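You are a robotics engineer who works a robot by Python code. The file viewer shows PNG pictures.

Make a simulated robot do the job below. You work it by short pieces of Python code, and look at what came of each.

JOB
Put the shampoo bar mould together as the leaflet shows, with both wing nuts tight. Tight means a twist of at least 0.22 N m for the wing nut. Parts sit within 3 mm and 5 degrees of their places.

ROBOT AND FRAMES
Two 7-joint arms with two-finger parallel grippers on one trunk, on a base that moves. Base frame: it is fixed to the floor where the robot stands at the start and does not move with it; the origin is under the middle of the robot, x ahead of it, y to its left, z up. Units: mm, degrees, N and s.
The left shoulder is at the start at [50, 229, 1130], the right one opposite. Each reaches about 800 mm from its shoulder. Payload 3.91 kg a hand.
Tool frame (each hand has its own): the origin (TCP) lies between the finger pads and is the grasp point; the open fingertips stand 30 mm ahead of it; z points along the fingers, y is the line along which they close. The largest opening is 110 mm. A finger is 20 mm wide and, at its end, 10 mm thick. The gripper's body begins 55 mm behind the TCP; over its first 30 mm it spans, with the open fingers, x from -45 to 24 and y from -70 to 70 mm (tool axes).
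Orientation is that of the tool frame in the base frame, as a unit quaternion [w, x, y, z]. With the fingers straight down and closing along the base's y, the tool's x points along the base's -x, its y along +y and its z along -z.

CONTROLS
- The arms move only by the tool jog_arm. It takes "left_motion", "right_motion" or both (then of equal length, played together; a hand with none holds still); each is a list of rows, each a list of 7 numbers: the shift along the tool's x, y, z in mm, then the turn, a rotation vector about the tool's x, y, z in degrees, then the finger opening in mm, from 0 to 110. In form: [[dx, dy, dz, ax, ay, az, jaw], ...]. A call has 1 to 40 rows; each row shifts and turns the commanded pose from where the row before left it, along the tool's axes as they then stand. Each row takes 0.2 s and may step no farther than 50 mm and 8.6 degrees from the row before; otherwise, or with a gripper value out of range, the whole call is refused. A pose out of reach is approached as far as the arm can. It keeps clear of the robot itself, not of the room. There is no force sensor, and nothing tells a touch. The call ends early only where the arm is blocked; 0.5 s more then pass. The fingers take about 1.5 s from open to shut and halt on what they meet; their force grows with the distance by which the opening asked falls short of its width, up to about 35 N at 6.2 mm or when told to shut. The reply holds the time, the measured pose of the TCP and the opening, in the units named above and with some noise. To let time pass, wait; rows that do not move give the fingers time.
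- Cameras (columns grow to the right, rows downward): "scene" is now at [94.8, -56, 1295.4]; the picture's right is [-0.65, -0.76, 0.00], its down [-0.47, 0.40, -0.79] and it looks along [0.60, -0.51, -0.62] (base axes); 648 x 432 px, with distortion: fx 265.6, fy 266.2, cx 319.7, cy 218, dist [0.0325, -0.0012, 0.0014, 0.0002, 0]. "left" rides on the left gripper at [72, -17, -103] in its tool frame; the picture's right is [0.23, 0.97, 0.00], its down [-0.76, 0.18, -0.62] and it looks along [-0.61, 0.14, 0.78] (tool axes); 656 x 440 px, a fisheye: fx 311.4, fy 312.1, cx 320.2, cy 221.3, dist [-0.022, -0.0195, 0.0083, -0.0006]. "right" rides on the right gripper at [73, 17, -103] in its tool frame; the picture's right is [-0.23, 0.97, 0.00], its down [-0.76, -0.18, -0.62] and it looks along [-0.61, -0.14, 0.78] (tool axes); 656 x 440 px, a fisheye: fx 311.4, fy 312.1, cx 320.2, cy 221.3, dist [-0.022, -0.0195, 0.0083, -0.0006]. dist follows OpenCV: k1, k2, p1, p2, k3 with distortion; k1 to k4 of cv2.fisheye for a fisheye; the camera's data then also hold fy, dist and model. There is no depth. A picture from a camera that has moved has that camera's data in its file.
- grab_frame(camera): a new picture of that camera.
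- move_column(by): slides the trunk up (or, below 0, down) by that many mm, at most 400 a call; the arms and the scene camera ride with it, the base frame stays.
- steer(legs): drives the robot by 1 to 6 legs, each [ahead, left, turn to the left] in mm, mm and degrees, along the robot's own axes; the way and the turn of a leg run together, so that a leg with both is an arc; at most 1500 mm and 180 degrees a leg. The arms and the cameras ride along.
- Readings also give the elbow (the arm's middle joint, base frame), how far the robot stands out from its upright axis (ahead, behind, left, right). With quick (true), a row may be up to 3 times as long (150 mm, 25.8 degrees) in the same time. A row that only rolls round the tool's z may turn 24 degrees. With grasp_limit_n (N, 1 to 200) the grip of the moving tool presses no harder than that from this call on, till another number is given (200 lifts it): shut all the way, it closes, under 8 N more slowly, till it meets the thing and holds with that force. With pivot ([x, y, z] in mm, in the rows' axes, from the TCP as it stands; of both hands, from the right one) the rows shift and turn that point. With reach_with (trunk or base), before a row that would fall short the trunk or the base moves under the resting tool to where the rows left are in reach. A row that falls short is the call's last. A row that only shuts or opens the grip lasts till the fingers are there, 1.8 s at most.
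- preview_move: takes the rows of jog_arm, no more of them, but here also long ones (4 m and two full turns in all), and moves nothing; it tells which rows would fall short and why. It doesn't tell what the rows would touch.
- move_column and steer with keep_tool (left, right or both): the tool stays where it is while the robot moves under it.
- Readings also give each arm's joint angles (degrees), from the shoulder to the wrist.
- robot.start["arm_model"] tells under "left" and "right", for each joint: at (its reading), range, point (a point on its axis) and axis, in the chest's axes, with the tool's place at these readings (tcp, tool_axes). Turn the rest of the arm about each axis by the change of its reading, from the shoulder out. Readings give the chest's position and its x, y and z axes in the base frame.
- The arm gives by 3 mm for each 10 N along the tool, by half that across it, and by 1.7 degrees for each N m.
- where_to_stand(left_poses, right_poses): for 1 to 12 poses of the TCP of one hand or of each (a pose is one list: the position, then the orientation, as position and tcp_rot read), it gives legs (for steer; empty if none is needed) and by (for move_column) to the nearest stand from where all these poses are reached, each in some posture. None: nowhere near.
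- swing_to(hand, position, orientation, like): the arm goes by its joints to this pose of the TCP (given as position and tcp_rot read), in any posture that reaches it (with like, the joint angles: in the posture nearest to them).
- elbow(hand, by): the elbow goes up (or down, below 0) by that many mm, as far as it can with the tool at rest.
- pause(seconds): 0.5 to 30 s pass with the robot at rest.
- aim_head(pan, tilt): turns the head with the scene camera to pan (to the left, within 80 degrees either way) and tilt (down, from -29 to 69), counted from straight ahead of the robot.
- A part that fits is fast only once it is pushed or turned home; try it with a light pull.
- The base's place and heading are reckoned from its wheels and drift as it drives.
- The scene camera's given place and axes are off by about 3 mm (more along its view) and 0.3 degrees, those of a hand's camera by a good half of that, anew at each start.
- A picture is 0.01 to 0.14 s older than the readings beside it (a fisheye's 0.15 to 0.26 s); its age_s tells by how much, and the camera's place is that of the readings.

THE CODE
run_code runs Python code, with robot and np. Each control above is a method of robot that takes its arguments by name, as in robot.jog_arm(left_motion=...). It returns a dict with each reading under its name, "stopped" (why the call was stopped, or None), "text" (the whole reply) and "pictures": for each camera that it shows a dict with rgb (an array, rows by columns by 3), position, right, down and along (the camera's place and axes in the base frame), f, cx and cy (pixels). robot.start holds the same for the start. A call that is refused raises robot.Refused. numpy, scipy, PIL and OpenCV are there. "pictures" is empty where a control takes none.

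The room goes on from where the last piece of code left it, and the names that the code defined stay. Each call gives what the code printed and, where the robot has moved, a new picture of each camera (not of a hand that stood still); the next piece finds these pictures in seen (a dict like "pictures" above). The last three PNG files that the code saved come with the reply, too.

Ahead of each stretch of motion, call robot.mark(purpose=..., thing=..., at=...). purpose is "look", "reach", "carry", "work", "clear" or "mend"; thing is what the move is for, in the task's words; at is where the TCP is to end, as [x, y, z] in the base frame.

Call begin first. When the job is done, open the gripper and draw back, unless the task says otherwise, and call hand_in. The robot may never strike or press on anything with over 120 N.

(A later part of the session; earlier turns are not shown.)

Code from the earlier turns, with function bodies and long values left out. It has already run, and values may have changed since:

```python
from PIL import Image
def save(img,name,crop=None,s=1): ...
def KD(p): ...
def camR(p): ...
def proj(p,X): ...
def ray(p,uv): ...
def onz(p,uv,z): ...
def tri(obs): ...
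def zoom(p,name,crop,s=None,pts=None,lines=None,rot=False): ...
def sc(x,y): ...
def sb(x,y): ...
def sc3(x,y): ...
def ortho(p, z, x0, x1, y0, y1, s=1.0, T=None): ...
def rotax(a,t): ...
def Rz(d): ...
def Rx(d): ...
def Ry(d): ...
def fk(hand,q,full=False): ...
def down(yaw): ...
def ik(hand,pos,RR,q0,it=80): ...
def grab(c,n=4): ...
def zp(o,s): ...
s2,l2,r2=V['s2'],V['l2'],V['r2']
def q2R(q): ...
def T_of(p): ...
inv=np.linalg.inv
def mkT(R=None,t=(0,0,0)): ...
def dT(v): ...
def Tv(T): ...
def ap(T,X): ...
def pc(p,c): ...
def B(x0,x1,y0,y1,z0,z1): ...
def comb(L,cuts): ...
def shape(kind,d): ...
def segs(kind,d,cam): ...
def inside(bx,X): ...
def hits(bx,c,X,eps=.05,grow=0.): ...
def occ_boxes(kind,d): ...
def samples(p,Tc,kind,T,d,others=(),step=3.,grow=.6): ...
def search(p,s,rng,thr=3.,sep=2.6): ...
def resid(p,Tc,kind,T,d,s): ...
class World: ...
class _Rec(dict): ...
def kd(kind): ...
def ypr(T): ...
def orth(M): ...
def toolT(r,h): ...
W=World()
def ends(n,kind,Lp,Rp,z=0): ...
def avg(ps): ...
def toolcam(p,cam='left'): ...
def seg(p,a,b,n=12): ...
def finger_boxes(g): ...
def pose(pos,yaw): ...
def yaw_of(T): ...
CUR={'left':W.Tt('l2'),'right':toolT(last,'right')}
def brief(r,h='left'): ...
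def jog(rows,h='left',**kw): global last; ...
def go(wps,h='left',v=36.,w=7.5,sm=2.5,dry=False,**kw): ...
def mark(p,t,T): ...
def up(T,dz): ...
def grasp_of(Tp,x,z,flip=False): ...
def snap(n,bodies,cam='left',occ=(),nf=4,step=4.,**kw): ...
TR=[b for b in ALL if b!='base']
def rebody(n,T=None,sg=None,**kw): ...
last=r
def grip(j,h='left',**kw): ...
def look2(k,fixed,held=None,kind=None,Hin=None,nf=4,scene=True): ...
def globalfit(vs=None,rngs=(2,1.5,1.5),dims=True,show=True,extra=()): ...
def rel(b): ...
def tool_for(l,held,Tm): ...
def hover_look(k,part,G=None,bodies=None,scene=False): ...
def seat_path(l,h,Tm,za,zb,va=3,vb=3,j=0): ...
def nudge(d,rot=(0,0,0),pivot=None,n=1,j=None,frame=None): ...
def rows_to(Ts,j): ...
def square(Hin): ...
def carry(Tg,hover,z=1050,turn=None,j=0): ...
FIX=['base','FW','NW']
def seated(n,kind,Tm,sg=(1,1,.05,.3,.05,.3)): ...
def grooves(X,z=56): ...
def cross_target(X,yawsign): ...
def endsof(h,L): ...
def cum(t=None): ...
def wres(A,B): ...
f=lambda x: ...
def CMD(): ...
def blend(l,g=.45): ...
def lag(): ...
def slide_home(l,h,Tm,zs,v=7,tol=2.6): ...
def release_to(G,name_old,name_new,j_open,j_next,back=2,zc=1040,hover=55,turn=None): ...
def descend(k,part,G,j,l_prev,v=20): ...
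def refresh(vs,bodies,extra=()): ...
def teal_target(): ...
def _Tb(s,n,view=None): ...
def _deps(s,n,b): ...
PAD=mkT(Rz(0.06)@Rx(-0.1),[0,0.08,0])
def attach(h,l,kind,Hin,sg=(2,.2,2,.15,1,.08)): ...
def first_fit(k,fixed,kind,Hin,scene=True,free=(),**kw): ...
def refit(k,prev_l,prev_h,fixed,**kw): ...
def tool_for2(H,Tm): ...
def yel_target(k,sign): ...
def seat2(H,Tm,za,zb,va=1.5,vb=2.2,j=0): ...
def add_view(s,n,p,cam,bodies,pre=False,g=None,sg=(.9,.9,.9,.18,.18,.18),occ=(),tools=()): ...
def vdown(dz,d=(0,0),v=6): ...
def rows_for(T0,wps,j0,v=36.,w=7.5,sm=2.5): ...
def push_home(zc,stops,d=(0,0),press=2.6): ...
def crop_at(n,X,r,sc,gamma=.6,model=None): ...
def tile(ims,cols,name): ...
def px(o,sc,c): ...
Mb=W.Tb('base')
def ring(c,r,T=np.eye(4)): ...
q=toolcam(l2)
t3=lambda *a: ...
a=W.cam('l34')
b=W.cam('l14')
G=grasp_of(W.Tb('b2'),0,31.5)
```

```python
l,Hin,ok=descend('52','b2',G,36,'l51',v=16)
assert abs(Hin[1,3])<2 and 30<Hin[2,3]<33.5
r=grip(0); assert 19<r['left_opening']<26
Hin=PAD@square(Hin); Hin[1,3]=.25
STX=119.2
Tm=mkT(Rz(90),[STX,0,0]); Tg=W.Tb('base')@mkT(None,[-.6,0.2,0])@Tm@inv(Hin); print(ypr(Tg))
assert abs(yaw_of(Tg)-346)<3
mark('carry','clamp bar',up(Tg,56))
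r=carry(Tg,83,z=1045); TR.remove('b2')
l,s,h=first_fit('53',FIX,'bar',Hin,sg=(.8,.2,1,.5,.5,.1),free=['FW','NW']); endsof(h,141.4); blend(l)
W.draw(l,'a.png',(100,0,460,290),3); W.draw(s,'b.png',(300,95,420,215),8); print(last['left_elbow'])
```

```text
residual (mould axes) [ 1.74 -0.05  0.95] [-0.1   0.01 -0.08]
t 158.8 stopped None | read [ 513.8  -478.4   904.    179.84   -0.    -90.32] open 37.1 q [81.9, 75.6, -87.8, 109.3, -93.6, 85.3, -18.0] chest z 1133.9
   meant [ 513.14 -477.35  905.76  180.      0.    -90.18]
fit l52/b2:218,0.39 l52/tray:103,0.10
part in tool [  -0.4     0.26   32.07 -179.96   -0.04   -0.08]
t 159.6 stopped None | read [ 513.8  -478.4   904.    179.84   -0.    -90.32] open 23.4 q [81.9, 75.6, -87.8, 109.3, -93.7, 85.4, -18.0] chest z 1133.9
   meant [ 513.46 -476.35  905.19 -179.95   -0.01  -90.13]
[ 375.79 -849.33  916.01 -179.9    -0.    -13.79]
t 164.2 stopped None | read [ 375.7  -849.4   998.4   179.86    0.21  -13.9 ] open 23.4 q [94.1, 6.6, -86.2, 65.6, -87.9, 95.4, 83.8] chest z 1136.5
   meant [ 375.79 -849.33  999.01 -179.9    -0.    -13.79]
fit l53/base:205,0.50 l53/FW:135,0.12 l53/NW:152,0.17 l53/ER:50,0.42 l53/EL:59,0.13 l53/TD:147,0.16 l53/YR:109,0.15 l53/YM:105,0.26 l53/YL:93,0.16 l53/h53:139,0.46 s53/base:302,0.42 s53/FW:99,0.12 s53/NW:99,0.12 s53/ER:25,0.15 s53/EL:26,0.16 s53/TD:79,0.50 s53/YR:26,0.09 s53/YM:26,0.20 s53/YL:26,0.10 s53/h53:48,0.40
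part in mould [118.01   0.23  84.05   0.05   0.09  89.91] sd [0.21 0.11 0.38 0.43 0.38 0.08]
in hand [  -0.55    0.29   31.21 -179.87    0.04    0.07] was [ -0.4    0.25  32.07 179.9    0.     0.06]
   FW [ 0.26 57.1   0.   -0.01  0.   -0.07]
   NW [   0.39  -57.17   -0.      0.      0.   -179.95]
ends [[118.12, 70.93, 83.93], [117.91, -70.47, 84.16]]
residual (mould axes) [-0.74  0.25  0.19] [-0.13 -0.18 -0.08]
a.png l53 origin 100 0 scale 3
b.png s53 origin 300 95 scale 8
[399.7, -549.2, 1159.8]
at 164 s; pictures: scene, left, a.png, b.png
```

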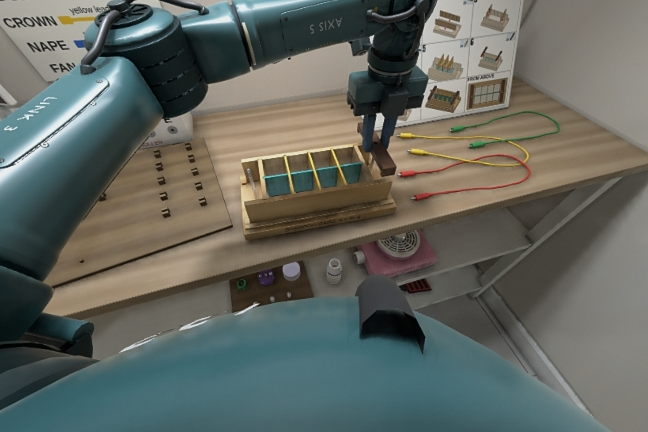

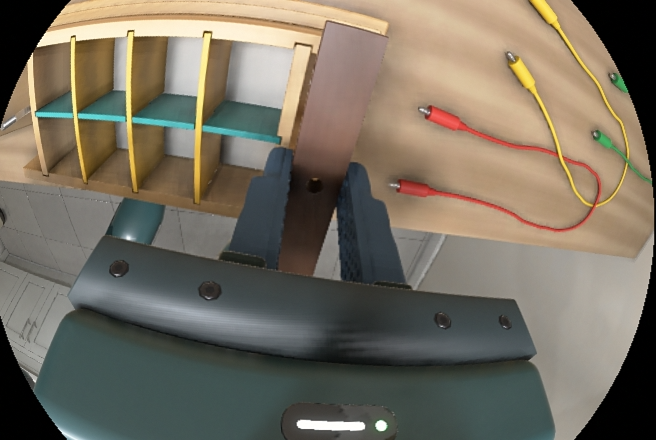

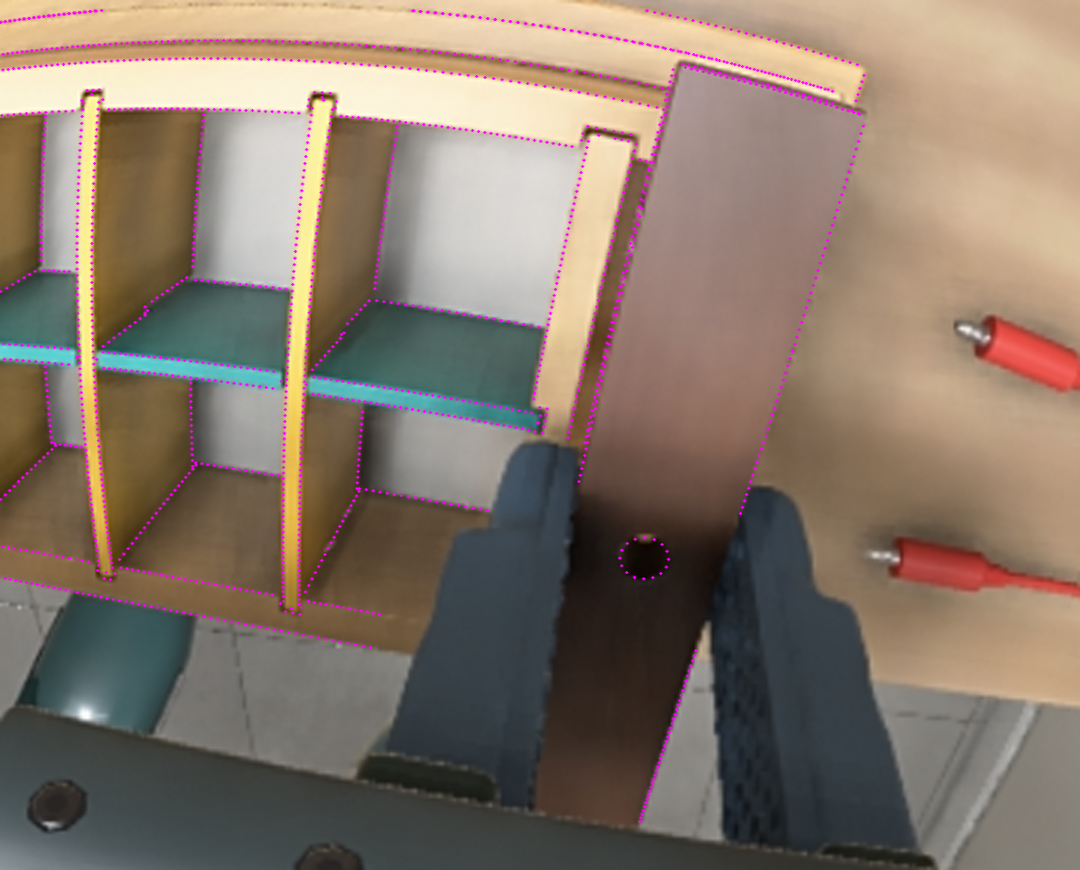

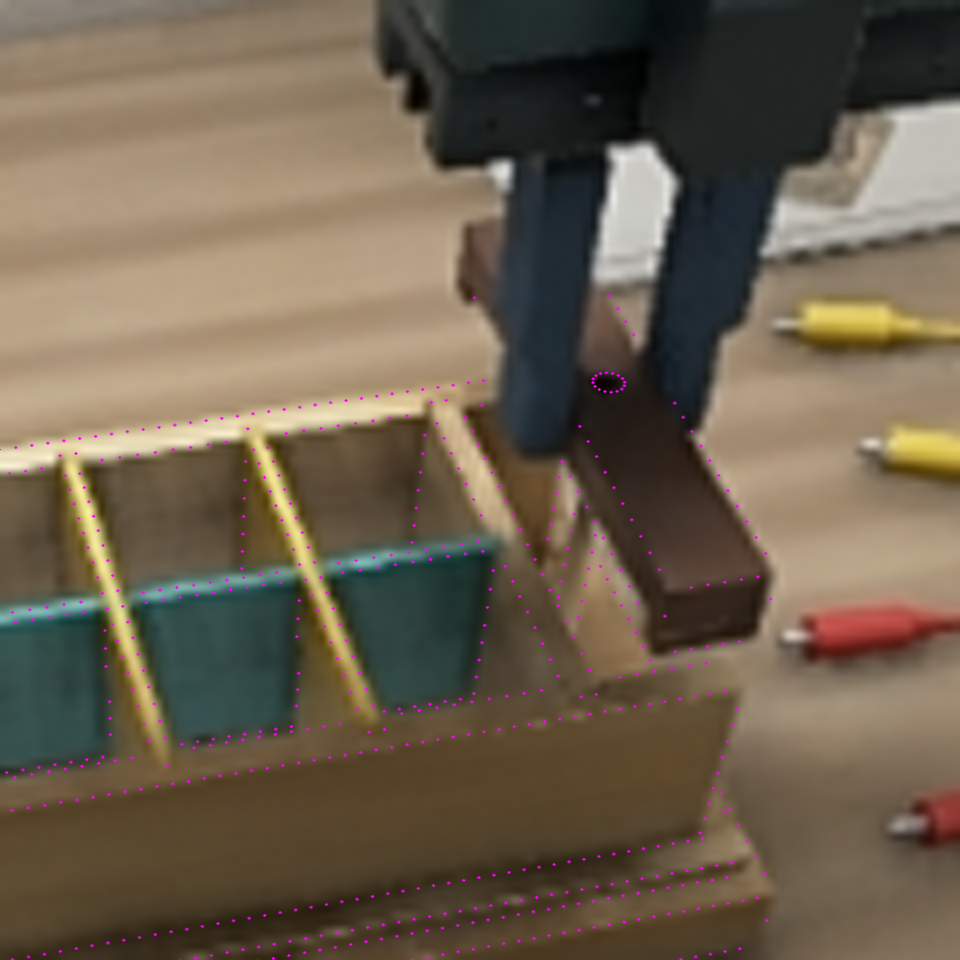

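```python
Hb=inv(W.Tt(l))@W.Tb(h); SGB=(.5,.2,.6,.5,.6,.1)
CUR['left']=CMD(); print(lag())
Ta=nudge([.75,-.3,-.8]); r=jog(rows_to([Ta,up(Ta,-2.2),up(Ta,-4.8),up(Ta,-7.5),up(Ta,-7.5)],0)); print('lag',lag())
l,s,h=first_fit('54',FIX,'bar',Hb,sg=SGB); endsof(h,141.4); blend(l)
W.draw(l,'a.png',(240,0,410,220),4)
```

```text
[-0.09 -0.07 -0.61 -0.18  0.27 -0.1 ]
t 165.5 stopped None | read [ 376.   -851.4   992.2   179.86    0.21  -14.01] open 23.4 q [93.4, 6.4, -86.6, 65.6, -88.3, 94.8, 84.0] chest z 1136.5
   meant [ 375.32 -849.99  990.71 -179.9    -0.    -13.79]
lag [ 0.68 -1.41  1.49 -0.18  0.27 -0.22]
fit l54/base:186,0.50 l54/FW:128,0.11 l54/NW:155,0.23 l54/ER:72,0.50 l54/EL:53,0.14 l54/TD:149,0.18 l54/YR:114,0.17 l54/YM:106,0.21 l54/YL:95,0.13 l54/h54:141,0.32 s54/base:303,0.47 s54/FW:95,0.13 s54/NW:93,0.13 s54/ER:26,0.11 s54/EL:26,0.18 s54/TD:79,0.52 s54/YR:26,0.10 s54/YM:26,0.22 s54/YL:26,0.12 s54/h54:48,0.21
part in mould [119.5   -0.39  76.3   -0.02   0.09  89.92] sd [0.18 0.1  0.31 0.43 0.4  0.08]
in hand [  -0.48    0.28   31.07 -179.91    0.01    0.07] was [  -0.55    0.29   31.21 -179.87    0.04    0.07]
ends [[119.6, 70.31, 76.19], [119.4, -71.09, 76.41]]
residual (mould axes) [ 0.01 -0.16  0.6 ] [-0.1  -0.21 -0.07]
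a.png l54 origin 240 0 scale 4
at 166 s; pictures: scene, left, a.png
```

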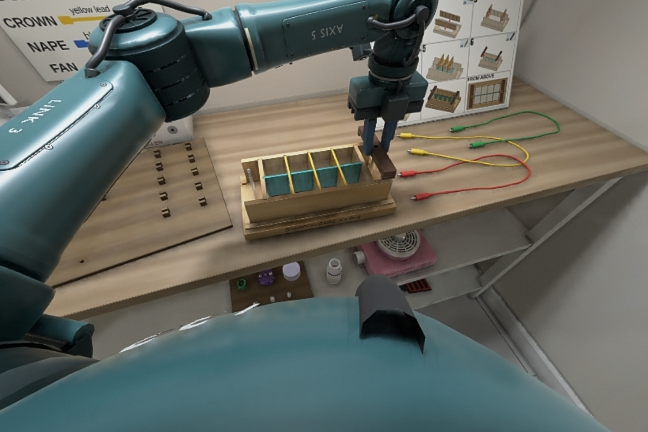

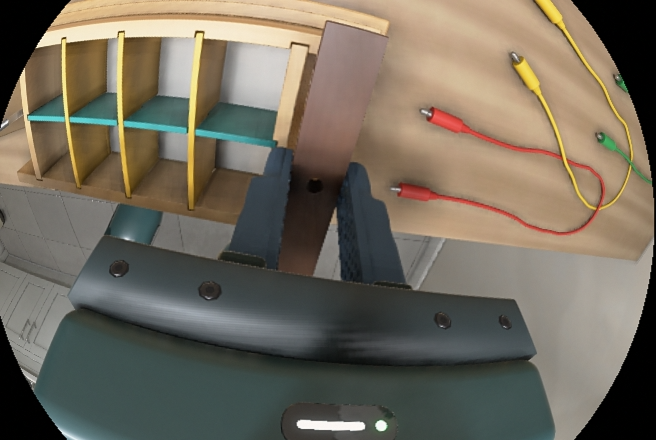

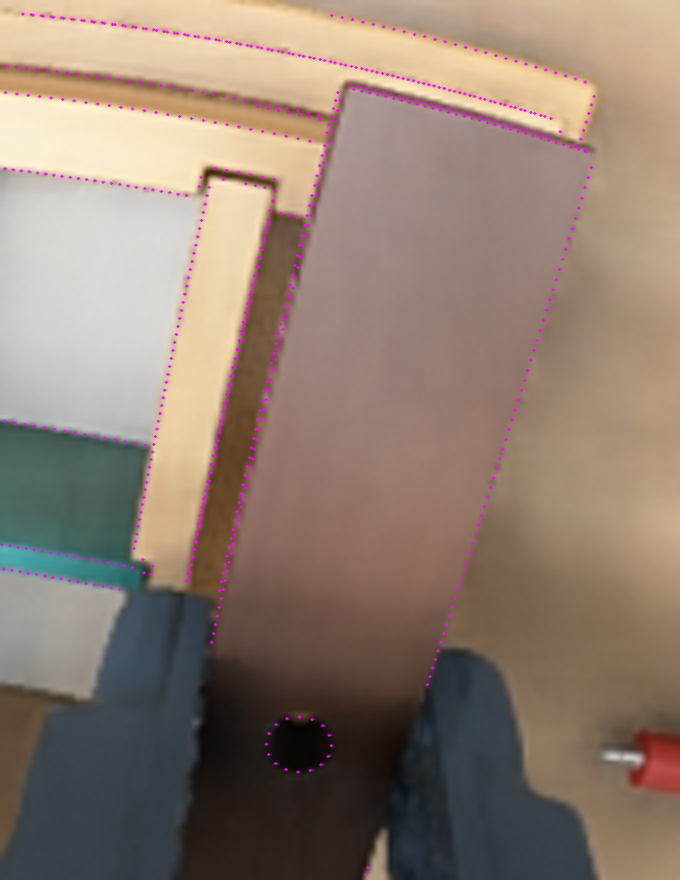

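```python
ok=push_home(rel(h)[2,3],[57.5],(-.15,.25),press=3.2)
l,s,h=first_fit('55',FIX,'bar',Hb,sg=SGB,free=['FW','NW']); endsof(h,141.4); blend(l,0)
W.draw(l,'a.png',(200,0,460,260),4); W.draw(s,'b.png',(300,105,420,225),8)
```

```text
t 166.9 stopped None | read [ 375.3  -851.3   970.9   179.86    0.21  -14.01] open 23.4 q [91.7, 6.5, -87.6, 65.9, -89.4, 93.0, 83.9] chest z 1136.5
   meant [ 375.6  -849.9   971.91 -179.9    -0.    -13.79]
57.5 [-0.3  -1.4  -1.01 -0.18  0.27 -0.22]
t 167.5 stopped None | read [ 374.8  -851.7   971.1   179.87    0.1   -14.01] open 23.4 q [91.5, 6.7, -87.6, 66.3, -89.5, 92.8, 84.2] chest z 1136.5
   meant [ 375.6  -849.9   968.71 -179.9    -0.    -13.79]
[-0.8  -1.8   2.39 -0.19  0.15 -0.22]
fit l55/base:214,0.58 l55/FW:126,0.11 l55/NW:160,0.21 l55/ER:69,0.66 l55/EL:41,0.10 l55/TD:156,0.18 l55/YR:123,0.12 l55/YM:113,0.31 l55/YL:99,0.16 l55/h55:134,0.31 s55/base:295,0.34 s55/FW:89,0.15 s55/NW:91,0.20 s55/ER:22,0.08 s55/EL:31,0.21 s55/TD:79,0.53 s55/YR:26,0.11 s55/YM:26,0.20 s55/YL:26,0.11 s55/h55:38,0.33
part in mould [119.6   -0.29  55.39   0.1    0.2   89.86] sd [0.17 0.11 0.37 0.42 0.39 0.08]
in hand [  -0.47    0.32   31.29 -179.86   -0.06    0.07] was [  -0.55    0.29   31.21 -179.87    0.04    0.07]
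   FW [ 0.32 57.05  0.   -0.01  0.   -0.11]
   NW [   0.47  -57.13   -0.01   -0.      0.   -179.97]
ends [[119.78, 70.41, 55.14], [119.43, -70.99, 55.64]]
residual (mould axes) [ 0.26 -0.29  1.91] [-0.15 -0.14 -0.14]
a.png l55 origin 200 0 scale 4
b.png s55 origin 300 105 scale 8
at 167 s; pictures: scene, left, a.png, b.png
```

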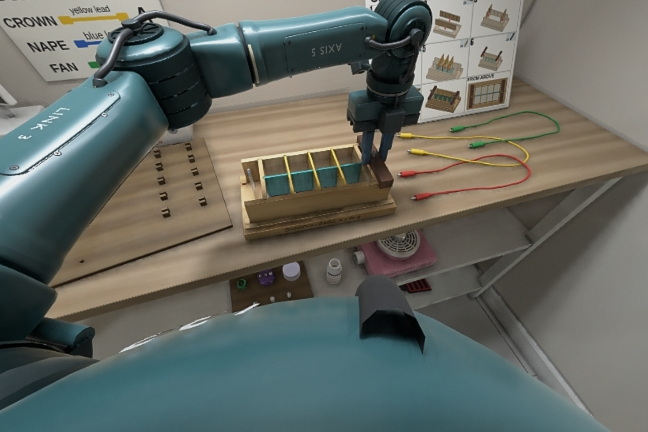

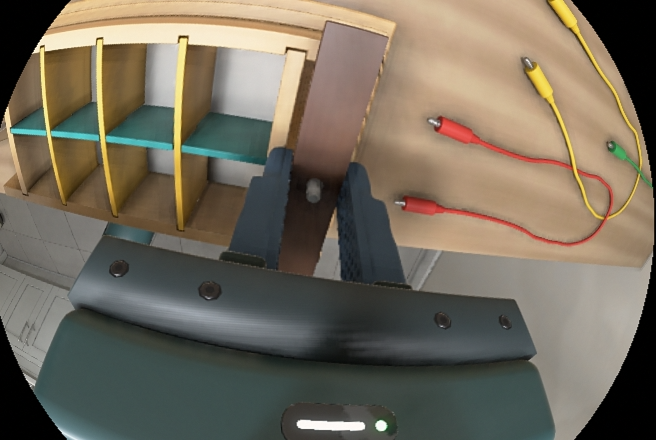

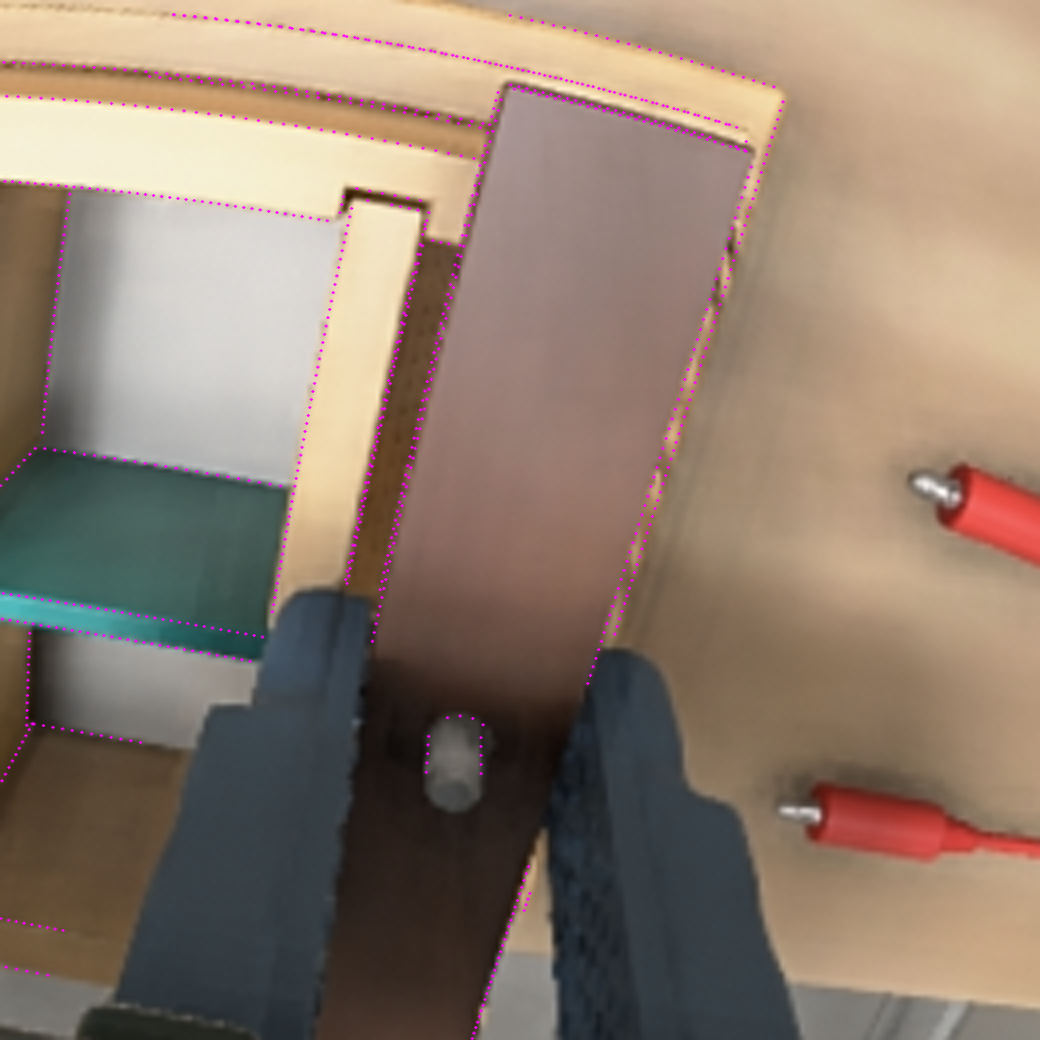

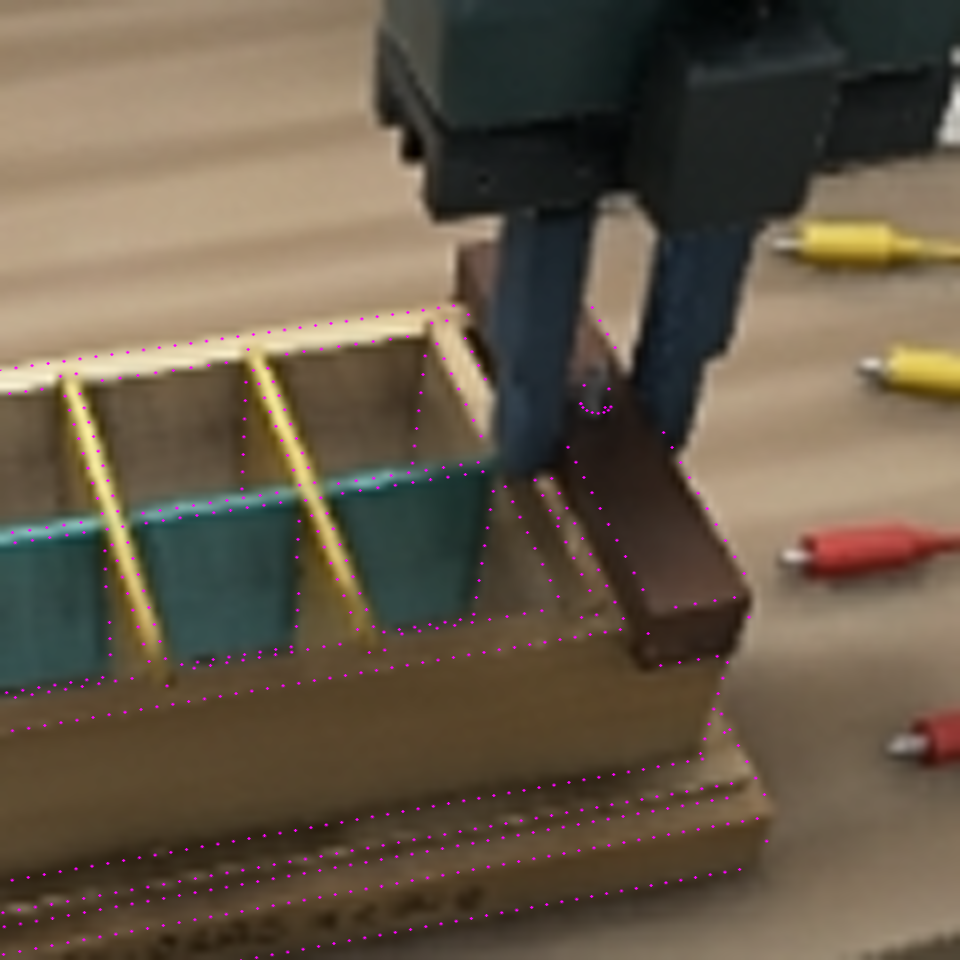

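```python
seated('BR','bar',mkT(Rz(89.9),[119.5,-.3,55.8]),(1,1,.2,.2,.05,.5)); FIX.append('BR')
G=grasp_of(W.Tb('b1'),0,31.5); print(ypr(G))
r=release_to(G,'clamp bar','clamp bar',34,42,back=2,hover=45,zc=1045)
l=hover_look('56','b1')
snap('s56',FIX,'scene',nf=3); refresh(['s56'],['BR']); W.draw('s56','b.png',(220,125,410,245),7)
```

```text
[ 557.29 -220.6   905.7  -180.     -0.    -92.32]
t 168.1 stopped None | read [ 374.3  -850.6   970.7   179.87    0.1   -14.01] open 34.3 q [91.6, 6.7, -87.6, 66.3, -89.4, 92.9, 84.2] chest z 1136.5
   meant [ 375.6  -849.9   970.71 -179.9    -0.    -13.79]
t 174.0 stopped None | read [ 557.5  -221.8   951.7   179.67    0.16  -92.43] open 41.8 q [87.6, 105.0, -86.9, 95.6, -89.2, 91.0, -63.3] chest z 1133.7
   meant [ 557.29 -220.6   950.7  -180.     -0.    -92.32]
fit l56/b1:191,0.41 l56/tray:156,0.17
tool [ 559.01 -221.    953.05  179.55    0.26  -92.3 ] tool-meant [ 0.32 -1.73 -2.36 -0.45 -0.26 -0.02] v [-1.74  1.7  -0.05 -0.3   0.21  0.07]
part in tool [   0.03    1.11   78.87 -179.55    0.26    0.02]
a.png l56 origin 20 0 scale 2
BR [118.59  -0.85  55.75  -0.01  -0.    89.84] [0.79 0.43 0.2  0.2  0.05 0.35]
b.png s56 origin 220 125 scale 7
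at 174 s; pictures: scene, left, a.png, b.png
```

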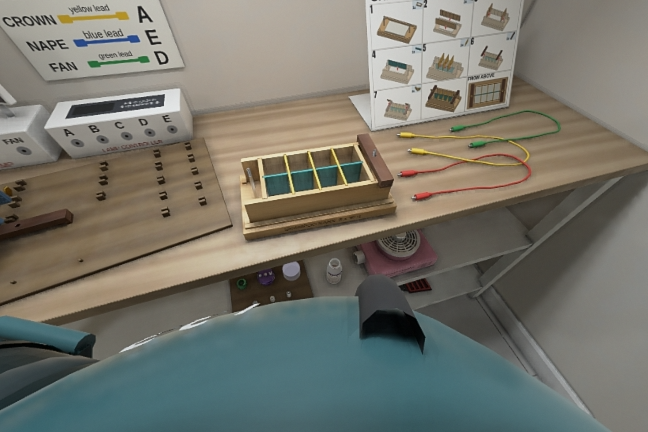

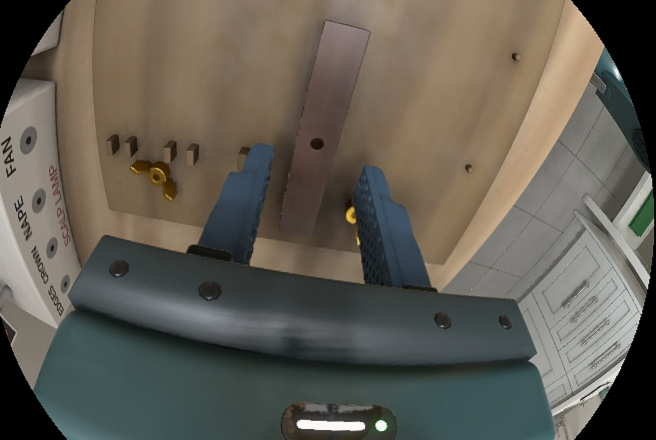

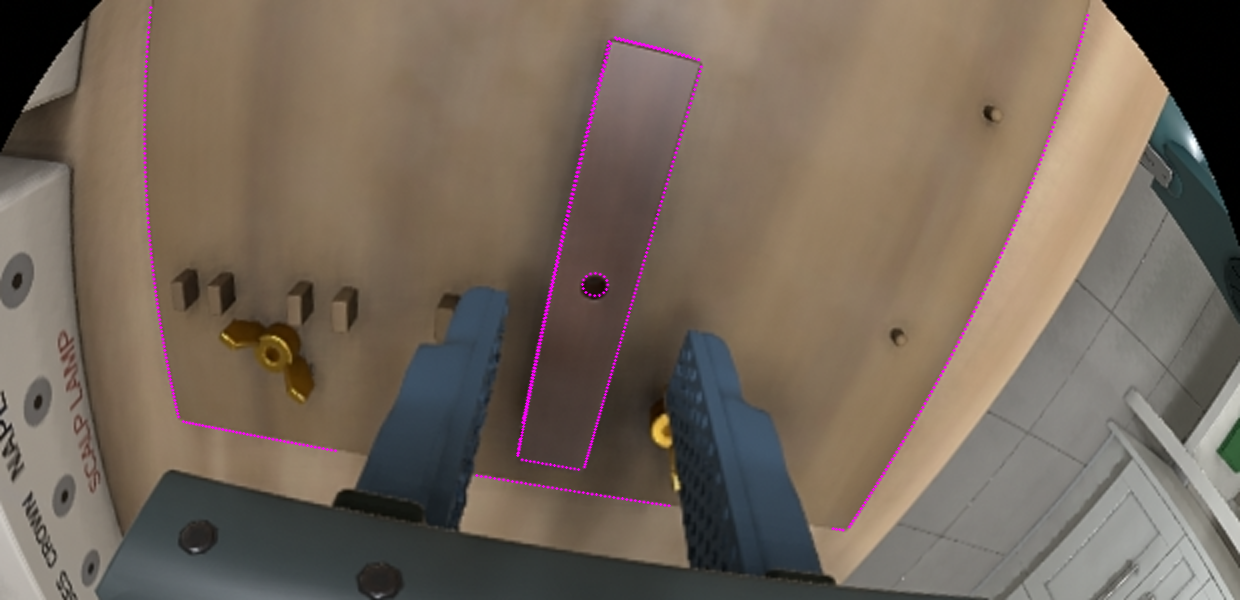

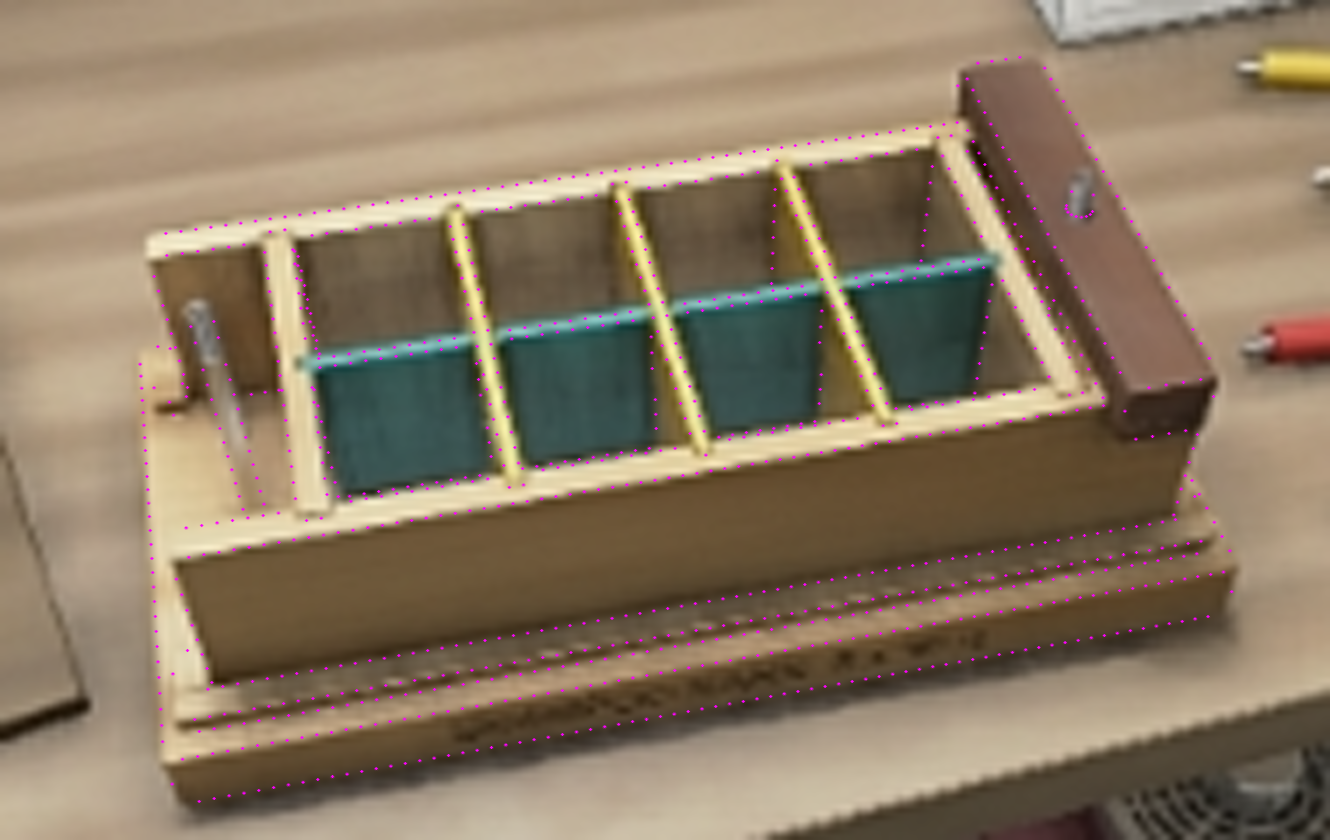

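```python
l,Hin,ok=descend('57','b1',G,36,'l56',v=16)
assert abs(Hin[1,3])<2 and 29.7<Hin[2,3]<33.5
r=grip(0); assert 19<r['left_opening']<26
Hin=PAD@square(Hin); Hin[1,3]=.28
Tm=mkT(Rz(90),[-119.0,0,0]); Tg=W.Tb('base')@mkT(None,[-.7,0.5,0])@Tm@inv(Hin); print(ypr(Tg))
assert abs(yaw_of(Tg)-346)<3
mark('carry','clamp bar',up(Tg,56))
r=carry(Tg,83,z=1045); TR.remove('b1')
l,s,h=first_fit('58',FIX,'bar',Hin,sg=(.8,.2,1,.5,.5,.1),free=['FW','NW','BR']); endsof(h,141.4); blend(l)
W.draw(l,'a.png',(250,0,640,290),3); W.draw(s,'b.png',(200,105,320,235),7); print(last['left_elbow'])
```

```text
residual (mould axes) [-0.03  1.76  2.36] [-0.49  0.16  0.02]
t 175.5 stopped None | read [ 556.7  -222.7   906.2  -179.76   -0.08  -92.27] open 36.9 q [85.9, 105.1, -93.7, 95.9, -89.7, 82.0, -63.1] chest z 1133.1
   meant [ 557.29 -220.6   905.7  -180.     -0.    -92.32]
fit l57/b1:220,0.41 l57/tray:99,0.05
part in tool [ -1.77  -0.26  31.86 179.87  -0.11   0.13]
t 176.3 stopped None | read [ 556.7  -222.6   906.2  -179.76   -0.08  -92.27] open 23.5 q [85.9, 105.1, -93.7, 95.9, -89.7, 82.0, -63.1] chest z 1133.1
   meant [ 556.48 -220.5   904.28 -179.73   -0.16  -92.33]
[ 434.48 -618.33  915.79 -179.9    -0.    -13.79]
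t 181.1 stopped None | read [ 434.8  -620.2  1000.2  -179.81    0.37  -13.89] open 23.5 q [91.3, 50.7, -81.9, 109.0, -86.0, 98.4, 83.2] chest z 1137.1
   meant [ 434.48 -618.33  998.79 -179.9    -0.    -13.79]
fit l58/base:356,0.26 l58/FW:171,0.09 l58/NW:100,0.14 l58/ER:61,0.23 l58/EL:22,0.23 l58/TD:128,0.13 l58/YR:83,0.17 l58/YM:94,0.30 l58/YL:94,0.14 l58/BR:123,0.89 l58/h58:142,0.32 s58/base:267,0.14 s58/FW:78,0.22 s58/NW:90,0.09 s58/ER:26,0.08 s58/EL:23,0.19 s58/TD:79,0.52 s58/YR:26,0.10 s58/YM:26,0.18 s58/YL:26,0.07 s58/BR:68,0.27 s58/h58:51,0.29
part in mould [-119.04    0.21   84.64   -0.09    0.12   89.96] sd [0.17 0.1  0.37 0.41 0.34 0.08]
in hand [ -1.63   0.28  30.33 179.92   0.18   0.11] was [ -1.77   0.28  31.86 179.9    0.     0.06]
   FW [ 0.14 56.98  0.   -0.01 -0.   -0.07]
   NW [ -0.24 -56.94   0.     0.01   0.01 179.91]
   BR [118.53  -0.22  55.73  -0.    -0.    89.87]
ends [[-118.98, 70.91, 84.49], [-119.09, -70.49, 84.79]]
residual (mould axes) [ 0.59 -0.28  0.11] [-0.3  -0.11  0.  ]
a.png l58 origin 250 0 scale 3
b.png s58 origin 200 105 scale 7
[451.7, -325.1, 1145.1]
at 181 s; pictures: scene, left, a.png, b.png
```

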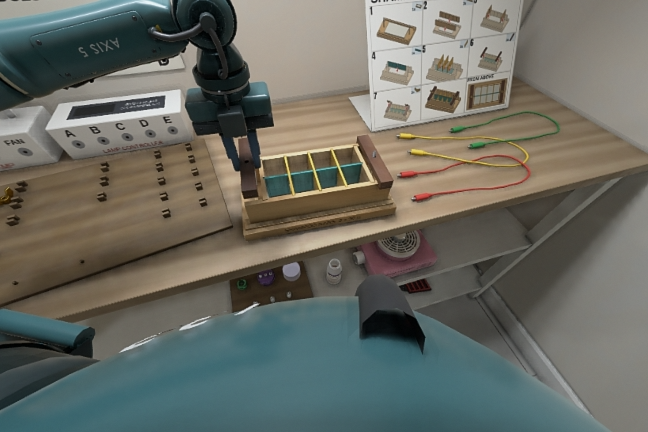

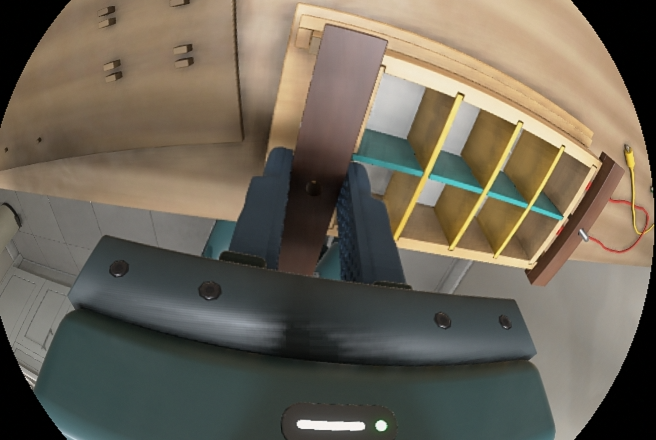

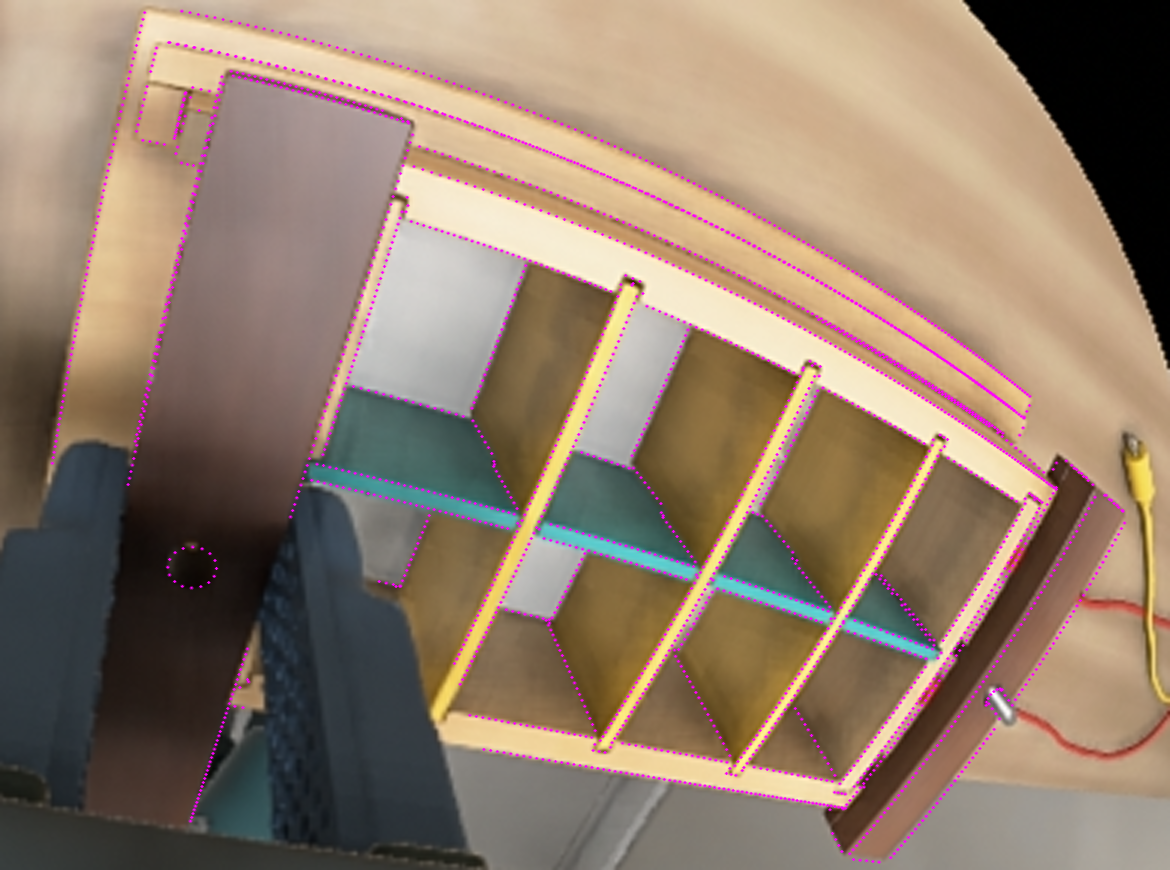

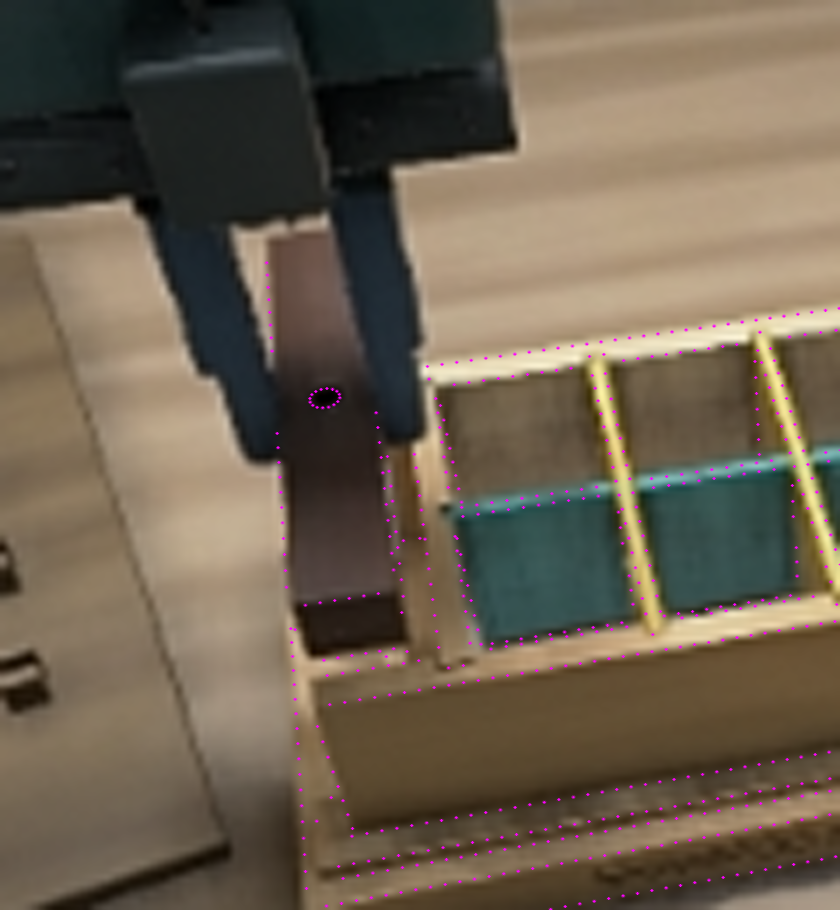

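```python
Hb=inv(W.Tt(l))@W.Tb(h)
ok=push_home(rel(h)[2,3],[76.8,57.3],(0,-.1),press=3.0)
l,s,h=first_fit('59',FIX,'bar',Hb,sg=SGB,free=['FW','NW']); endsof(h,141.4); blend(l,0)
W.draw(l,'a.png',(230,0,490,260),4); W.draw(s,'b.png',(200,105,320,235),7)
```

```text
t 182.3 stopped None | read [ 434.2  -620.3   992.1  -179.81    0.37  -13.89] open 23.5 q [90.4, 50.9, -82.2, 109.5, -86.7, 97.6, 83.3] chest z 1137.1
   meant [ 434.38 -618.31  990.94 -179.9    -0.    -13.79]
76.8 [-0.18 -1.99  1.16  0.18  0.34 -0.1 ]
t 183.6 stopped None | read [ 434.2  -619.3   971.6  -179.81    0.37  -13.89] open 23.5 q [88.3, 51.3, -83.2, 109.9, -88.8, 95.6, 83.1] chest z 1137.1
   meant [ 434.38 -618.31  971.44 -179.9    -0.    -13.79]
57.3 [-0.18 -0.99  0.16  0.18  0.34 -0.1 ]
t 184.3 stopped None | read [ 434.4  -622.2   970.9  -179.81    0.37  -13.89] open 23.5 q [88.0, 51.2, -83.4, 109.9, -89.2, 95.3, 83.3] chest z 1137.2
   meant [ 434.38 -618.3   968.44 -179.9    -0.    -13.79]
[ 0.02 -3.9   2.46  0.18  0.34 -0.1 ]
fit l59/base:395,0.28 l59/FW:155,0.06 l59/NW:112,0.15 l59/ER:65,0.24 l59/EL:57,0.22 l59/TD:129,0.15 l59/YR:73,0.17 l59/YM:104,0.32 l59/YL:99,0.13 l59/BR:125,0.85 l59/h59:132,0.32 s59/base:271,0.16 s59/FW:72,0.17 s59/NW:81,0.12 s59/ER:26,0.05 s59/EL:17,0.30 s59/TD:79,0.52 s59/YR:26,0.11 s59/YM:26,0.22 s59/YL:26,0.12 s59/BR:68,0.26 s59/h59:39,0.37
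part in mould [-118.86    0.03   54.2    -0.21    0.21   89.93] sd [0.17 0.11 0.35 0.42 0.39 0.08]
in hand [ -1.44   0.15  30.36 179.78   0.07   0.07] was [ -1.63   0.28  30.33 179.92   0.18   0.11]
   FW [ 0.14 57.03 -0.    0.   -0.   -0.05]
   NW [ -0.29 -56.97   0.     0.01   0.   179.91]
ends [[-118.77, 70.73, 53.94], [-118.95, -70.67, 54.45]]
residual (mould axes) [ 0.92 -0.55  0.03] [-0.28 -0.09 -0.06]
a.png l59 origin 230 0 scale 4
b.png s59 origin 200 105 scale 7
at 184 s; pictures: scene, left, a.png, b.png
```

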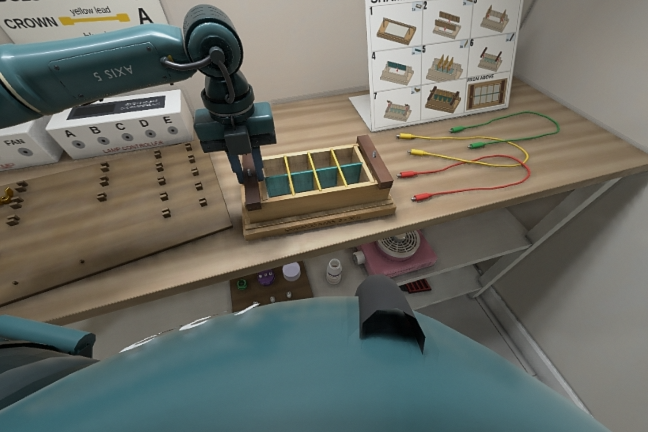

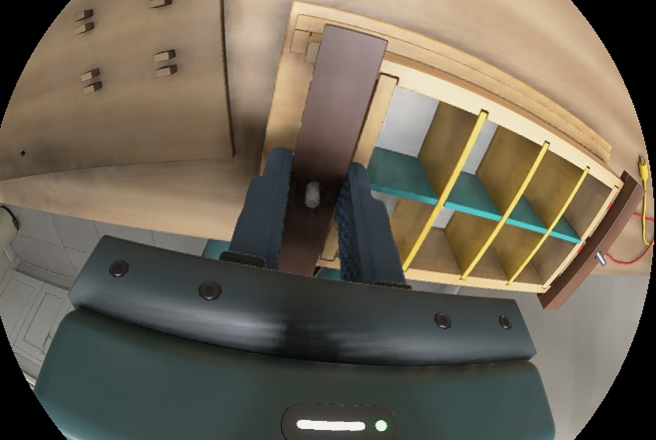

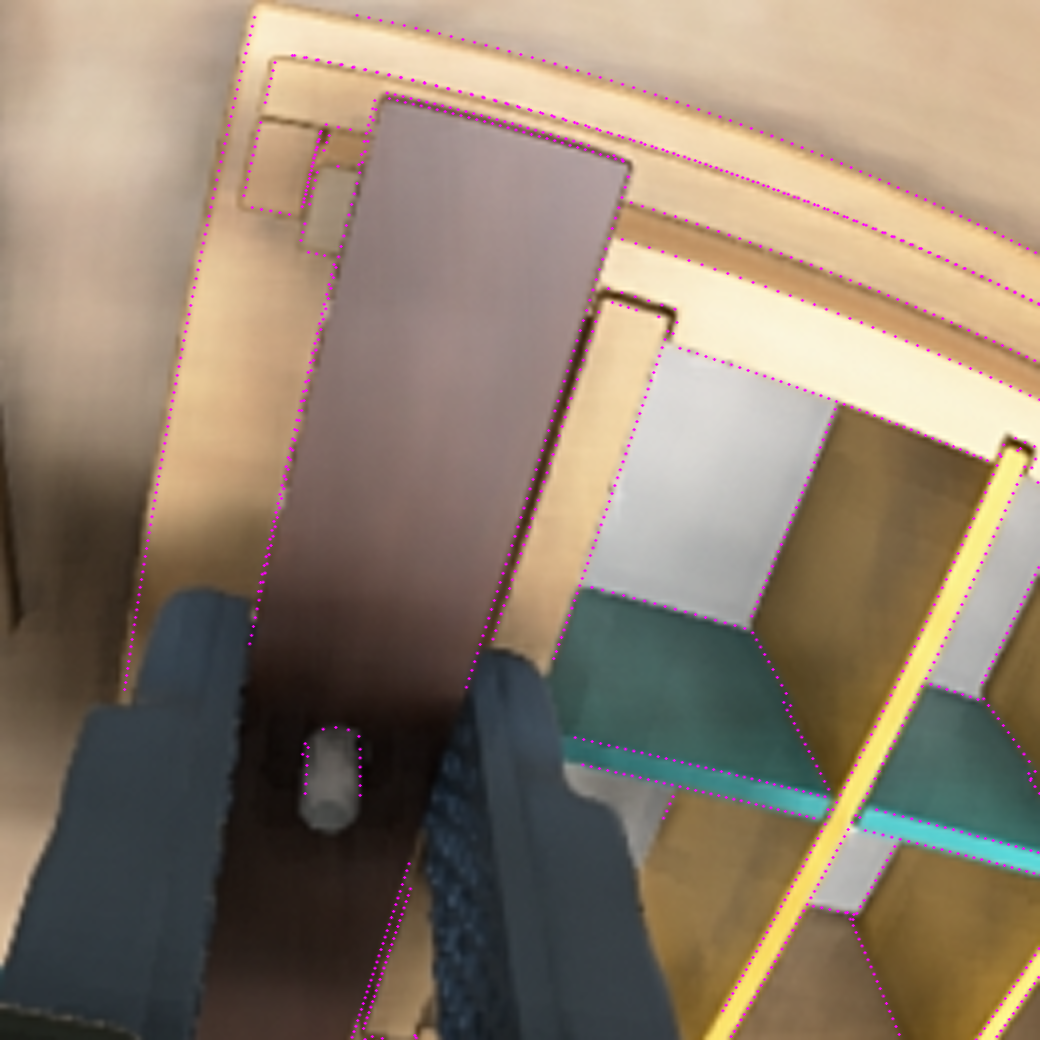

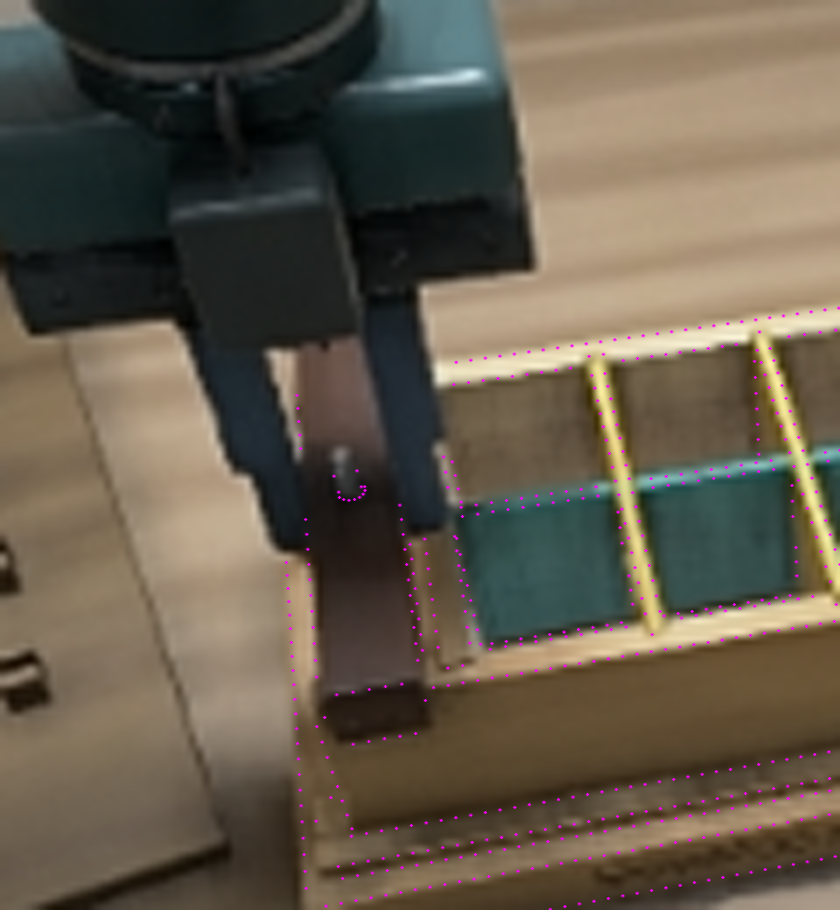

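```python
seated('BR','bar',mkT(Rz(89.9),[119.3,-.3,55.8]),(1,1,.05,.1,.05,.5))
for k,v in dict(fL=8,fH=6,bH=12).items(): W.x['d:'+k][0]=v; W.m['d:'+k][0]=v
W.solve(['l58','l59','s56','s58'],['b:BR']+['d:'+k for k in('fL','fH','bH','bL')],rngs=(2.5,2,1.5,1.5),only=['BR'],thr=2.)
print({k:(round(float(W.x['d:'+k][0]),2),round(float(W.sd['d:'+k][0]),2)) for k in('fL','fH','bH','bL')},ypr(rel('BR')))
W.draw('l58','a.png',(515,140,635,295),6,only=['BR','FW','NW']); zoom(W.views['l58']['p'],'b.png',(515,140,635,295),6)
```

```text
fit l58/BR:119,0.22 l59/BR:126,0.19 s56/BR:65,0.09 s58/BR:65,0.13
{'fL': (8.0, 1.5), 'fH': (6.11, 0.68), 'bH': (11.71, 0.14), 'bL': (141.82, 0.54)} [119.71  -0.28  55.82  -0.03   0.01  89.84]
a.png l58 origin 515 140 scale 6
b.png origin 515 140 scale 6
at 184 s; pictures: a.png, b.png
```

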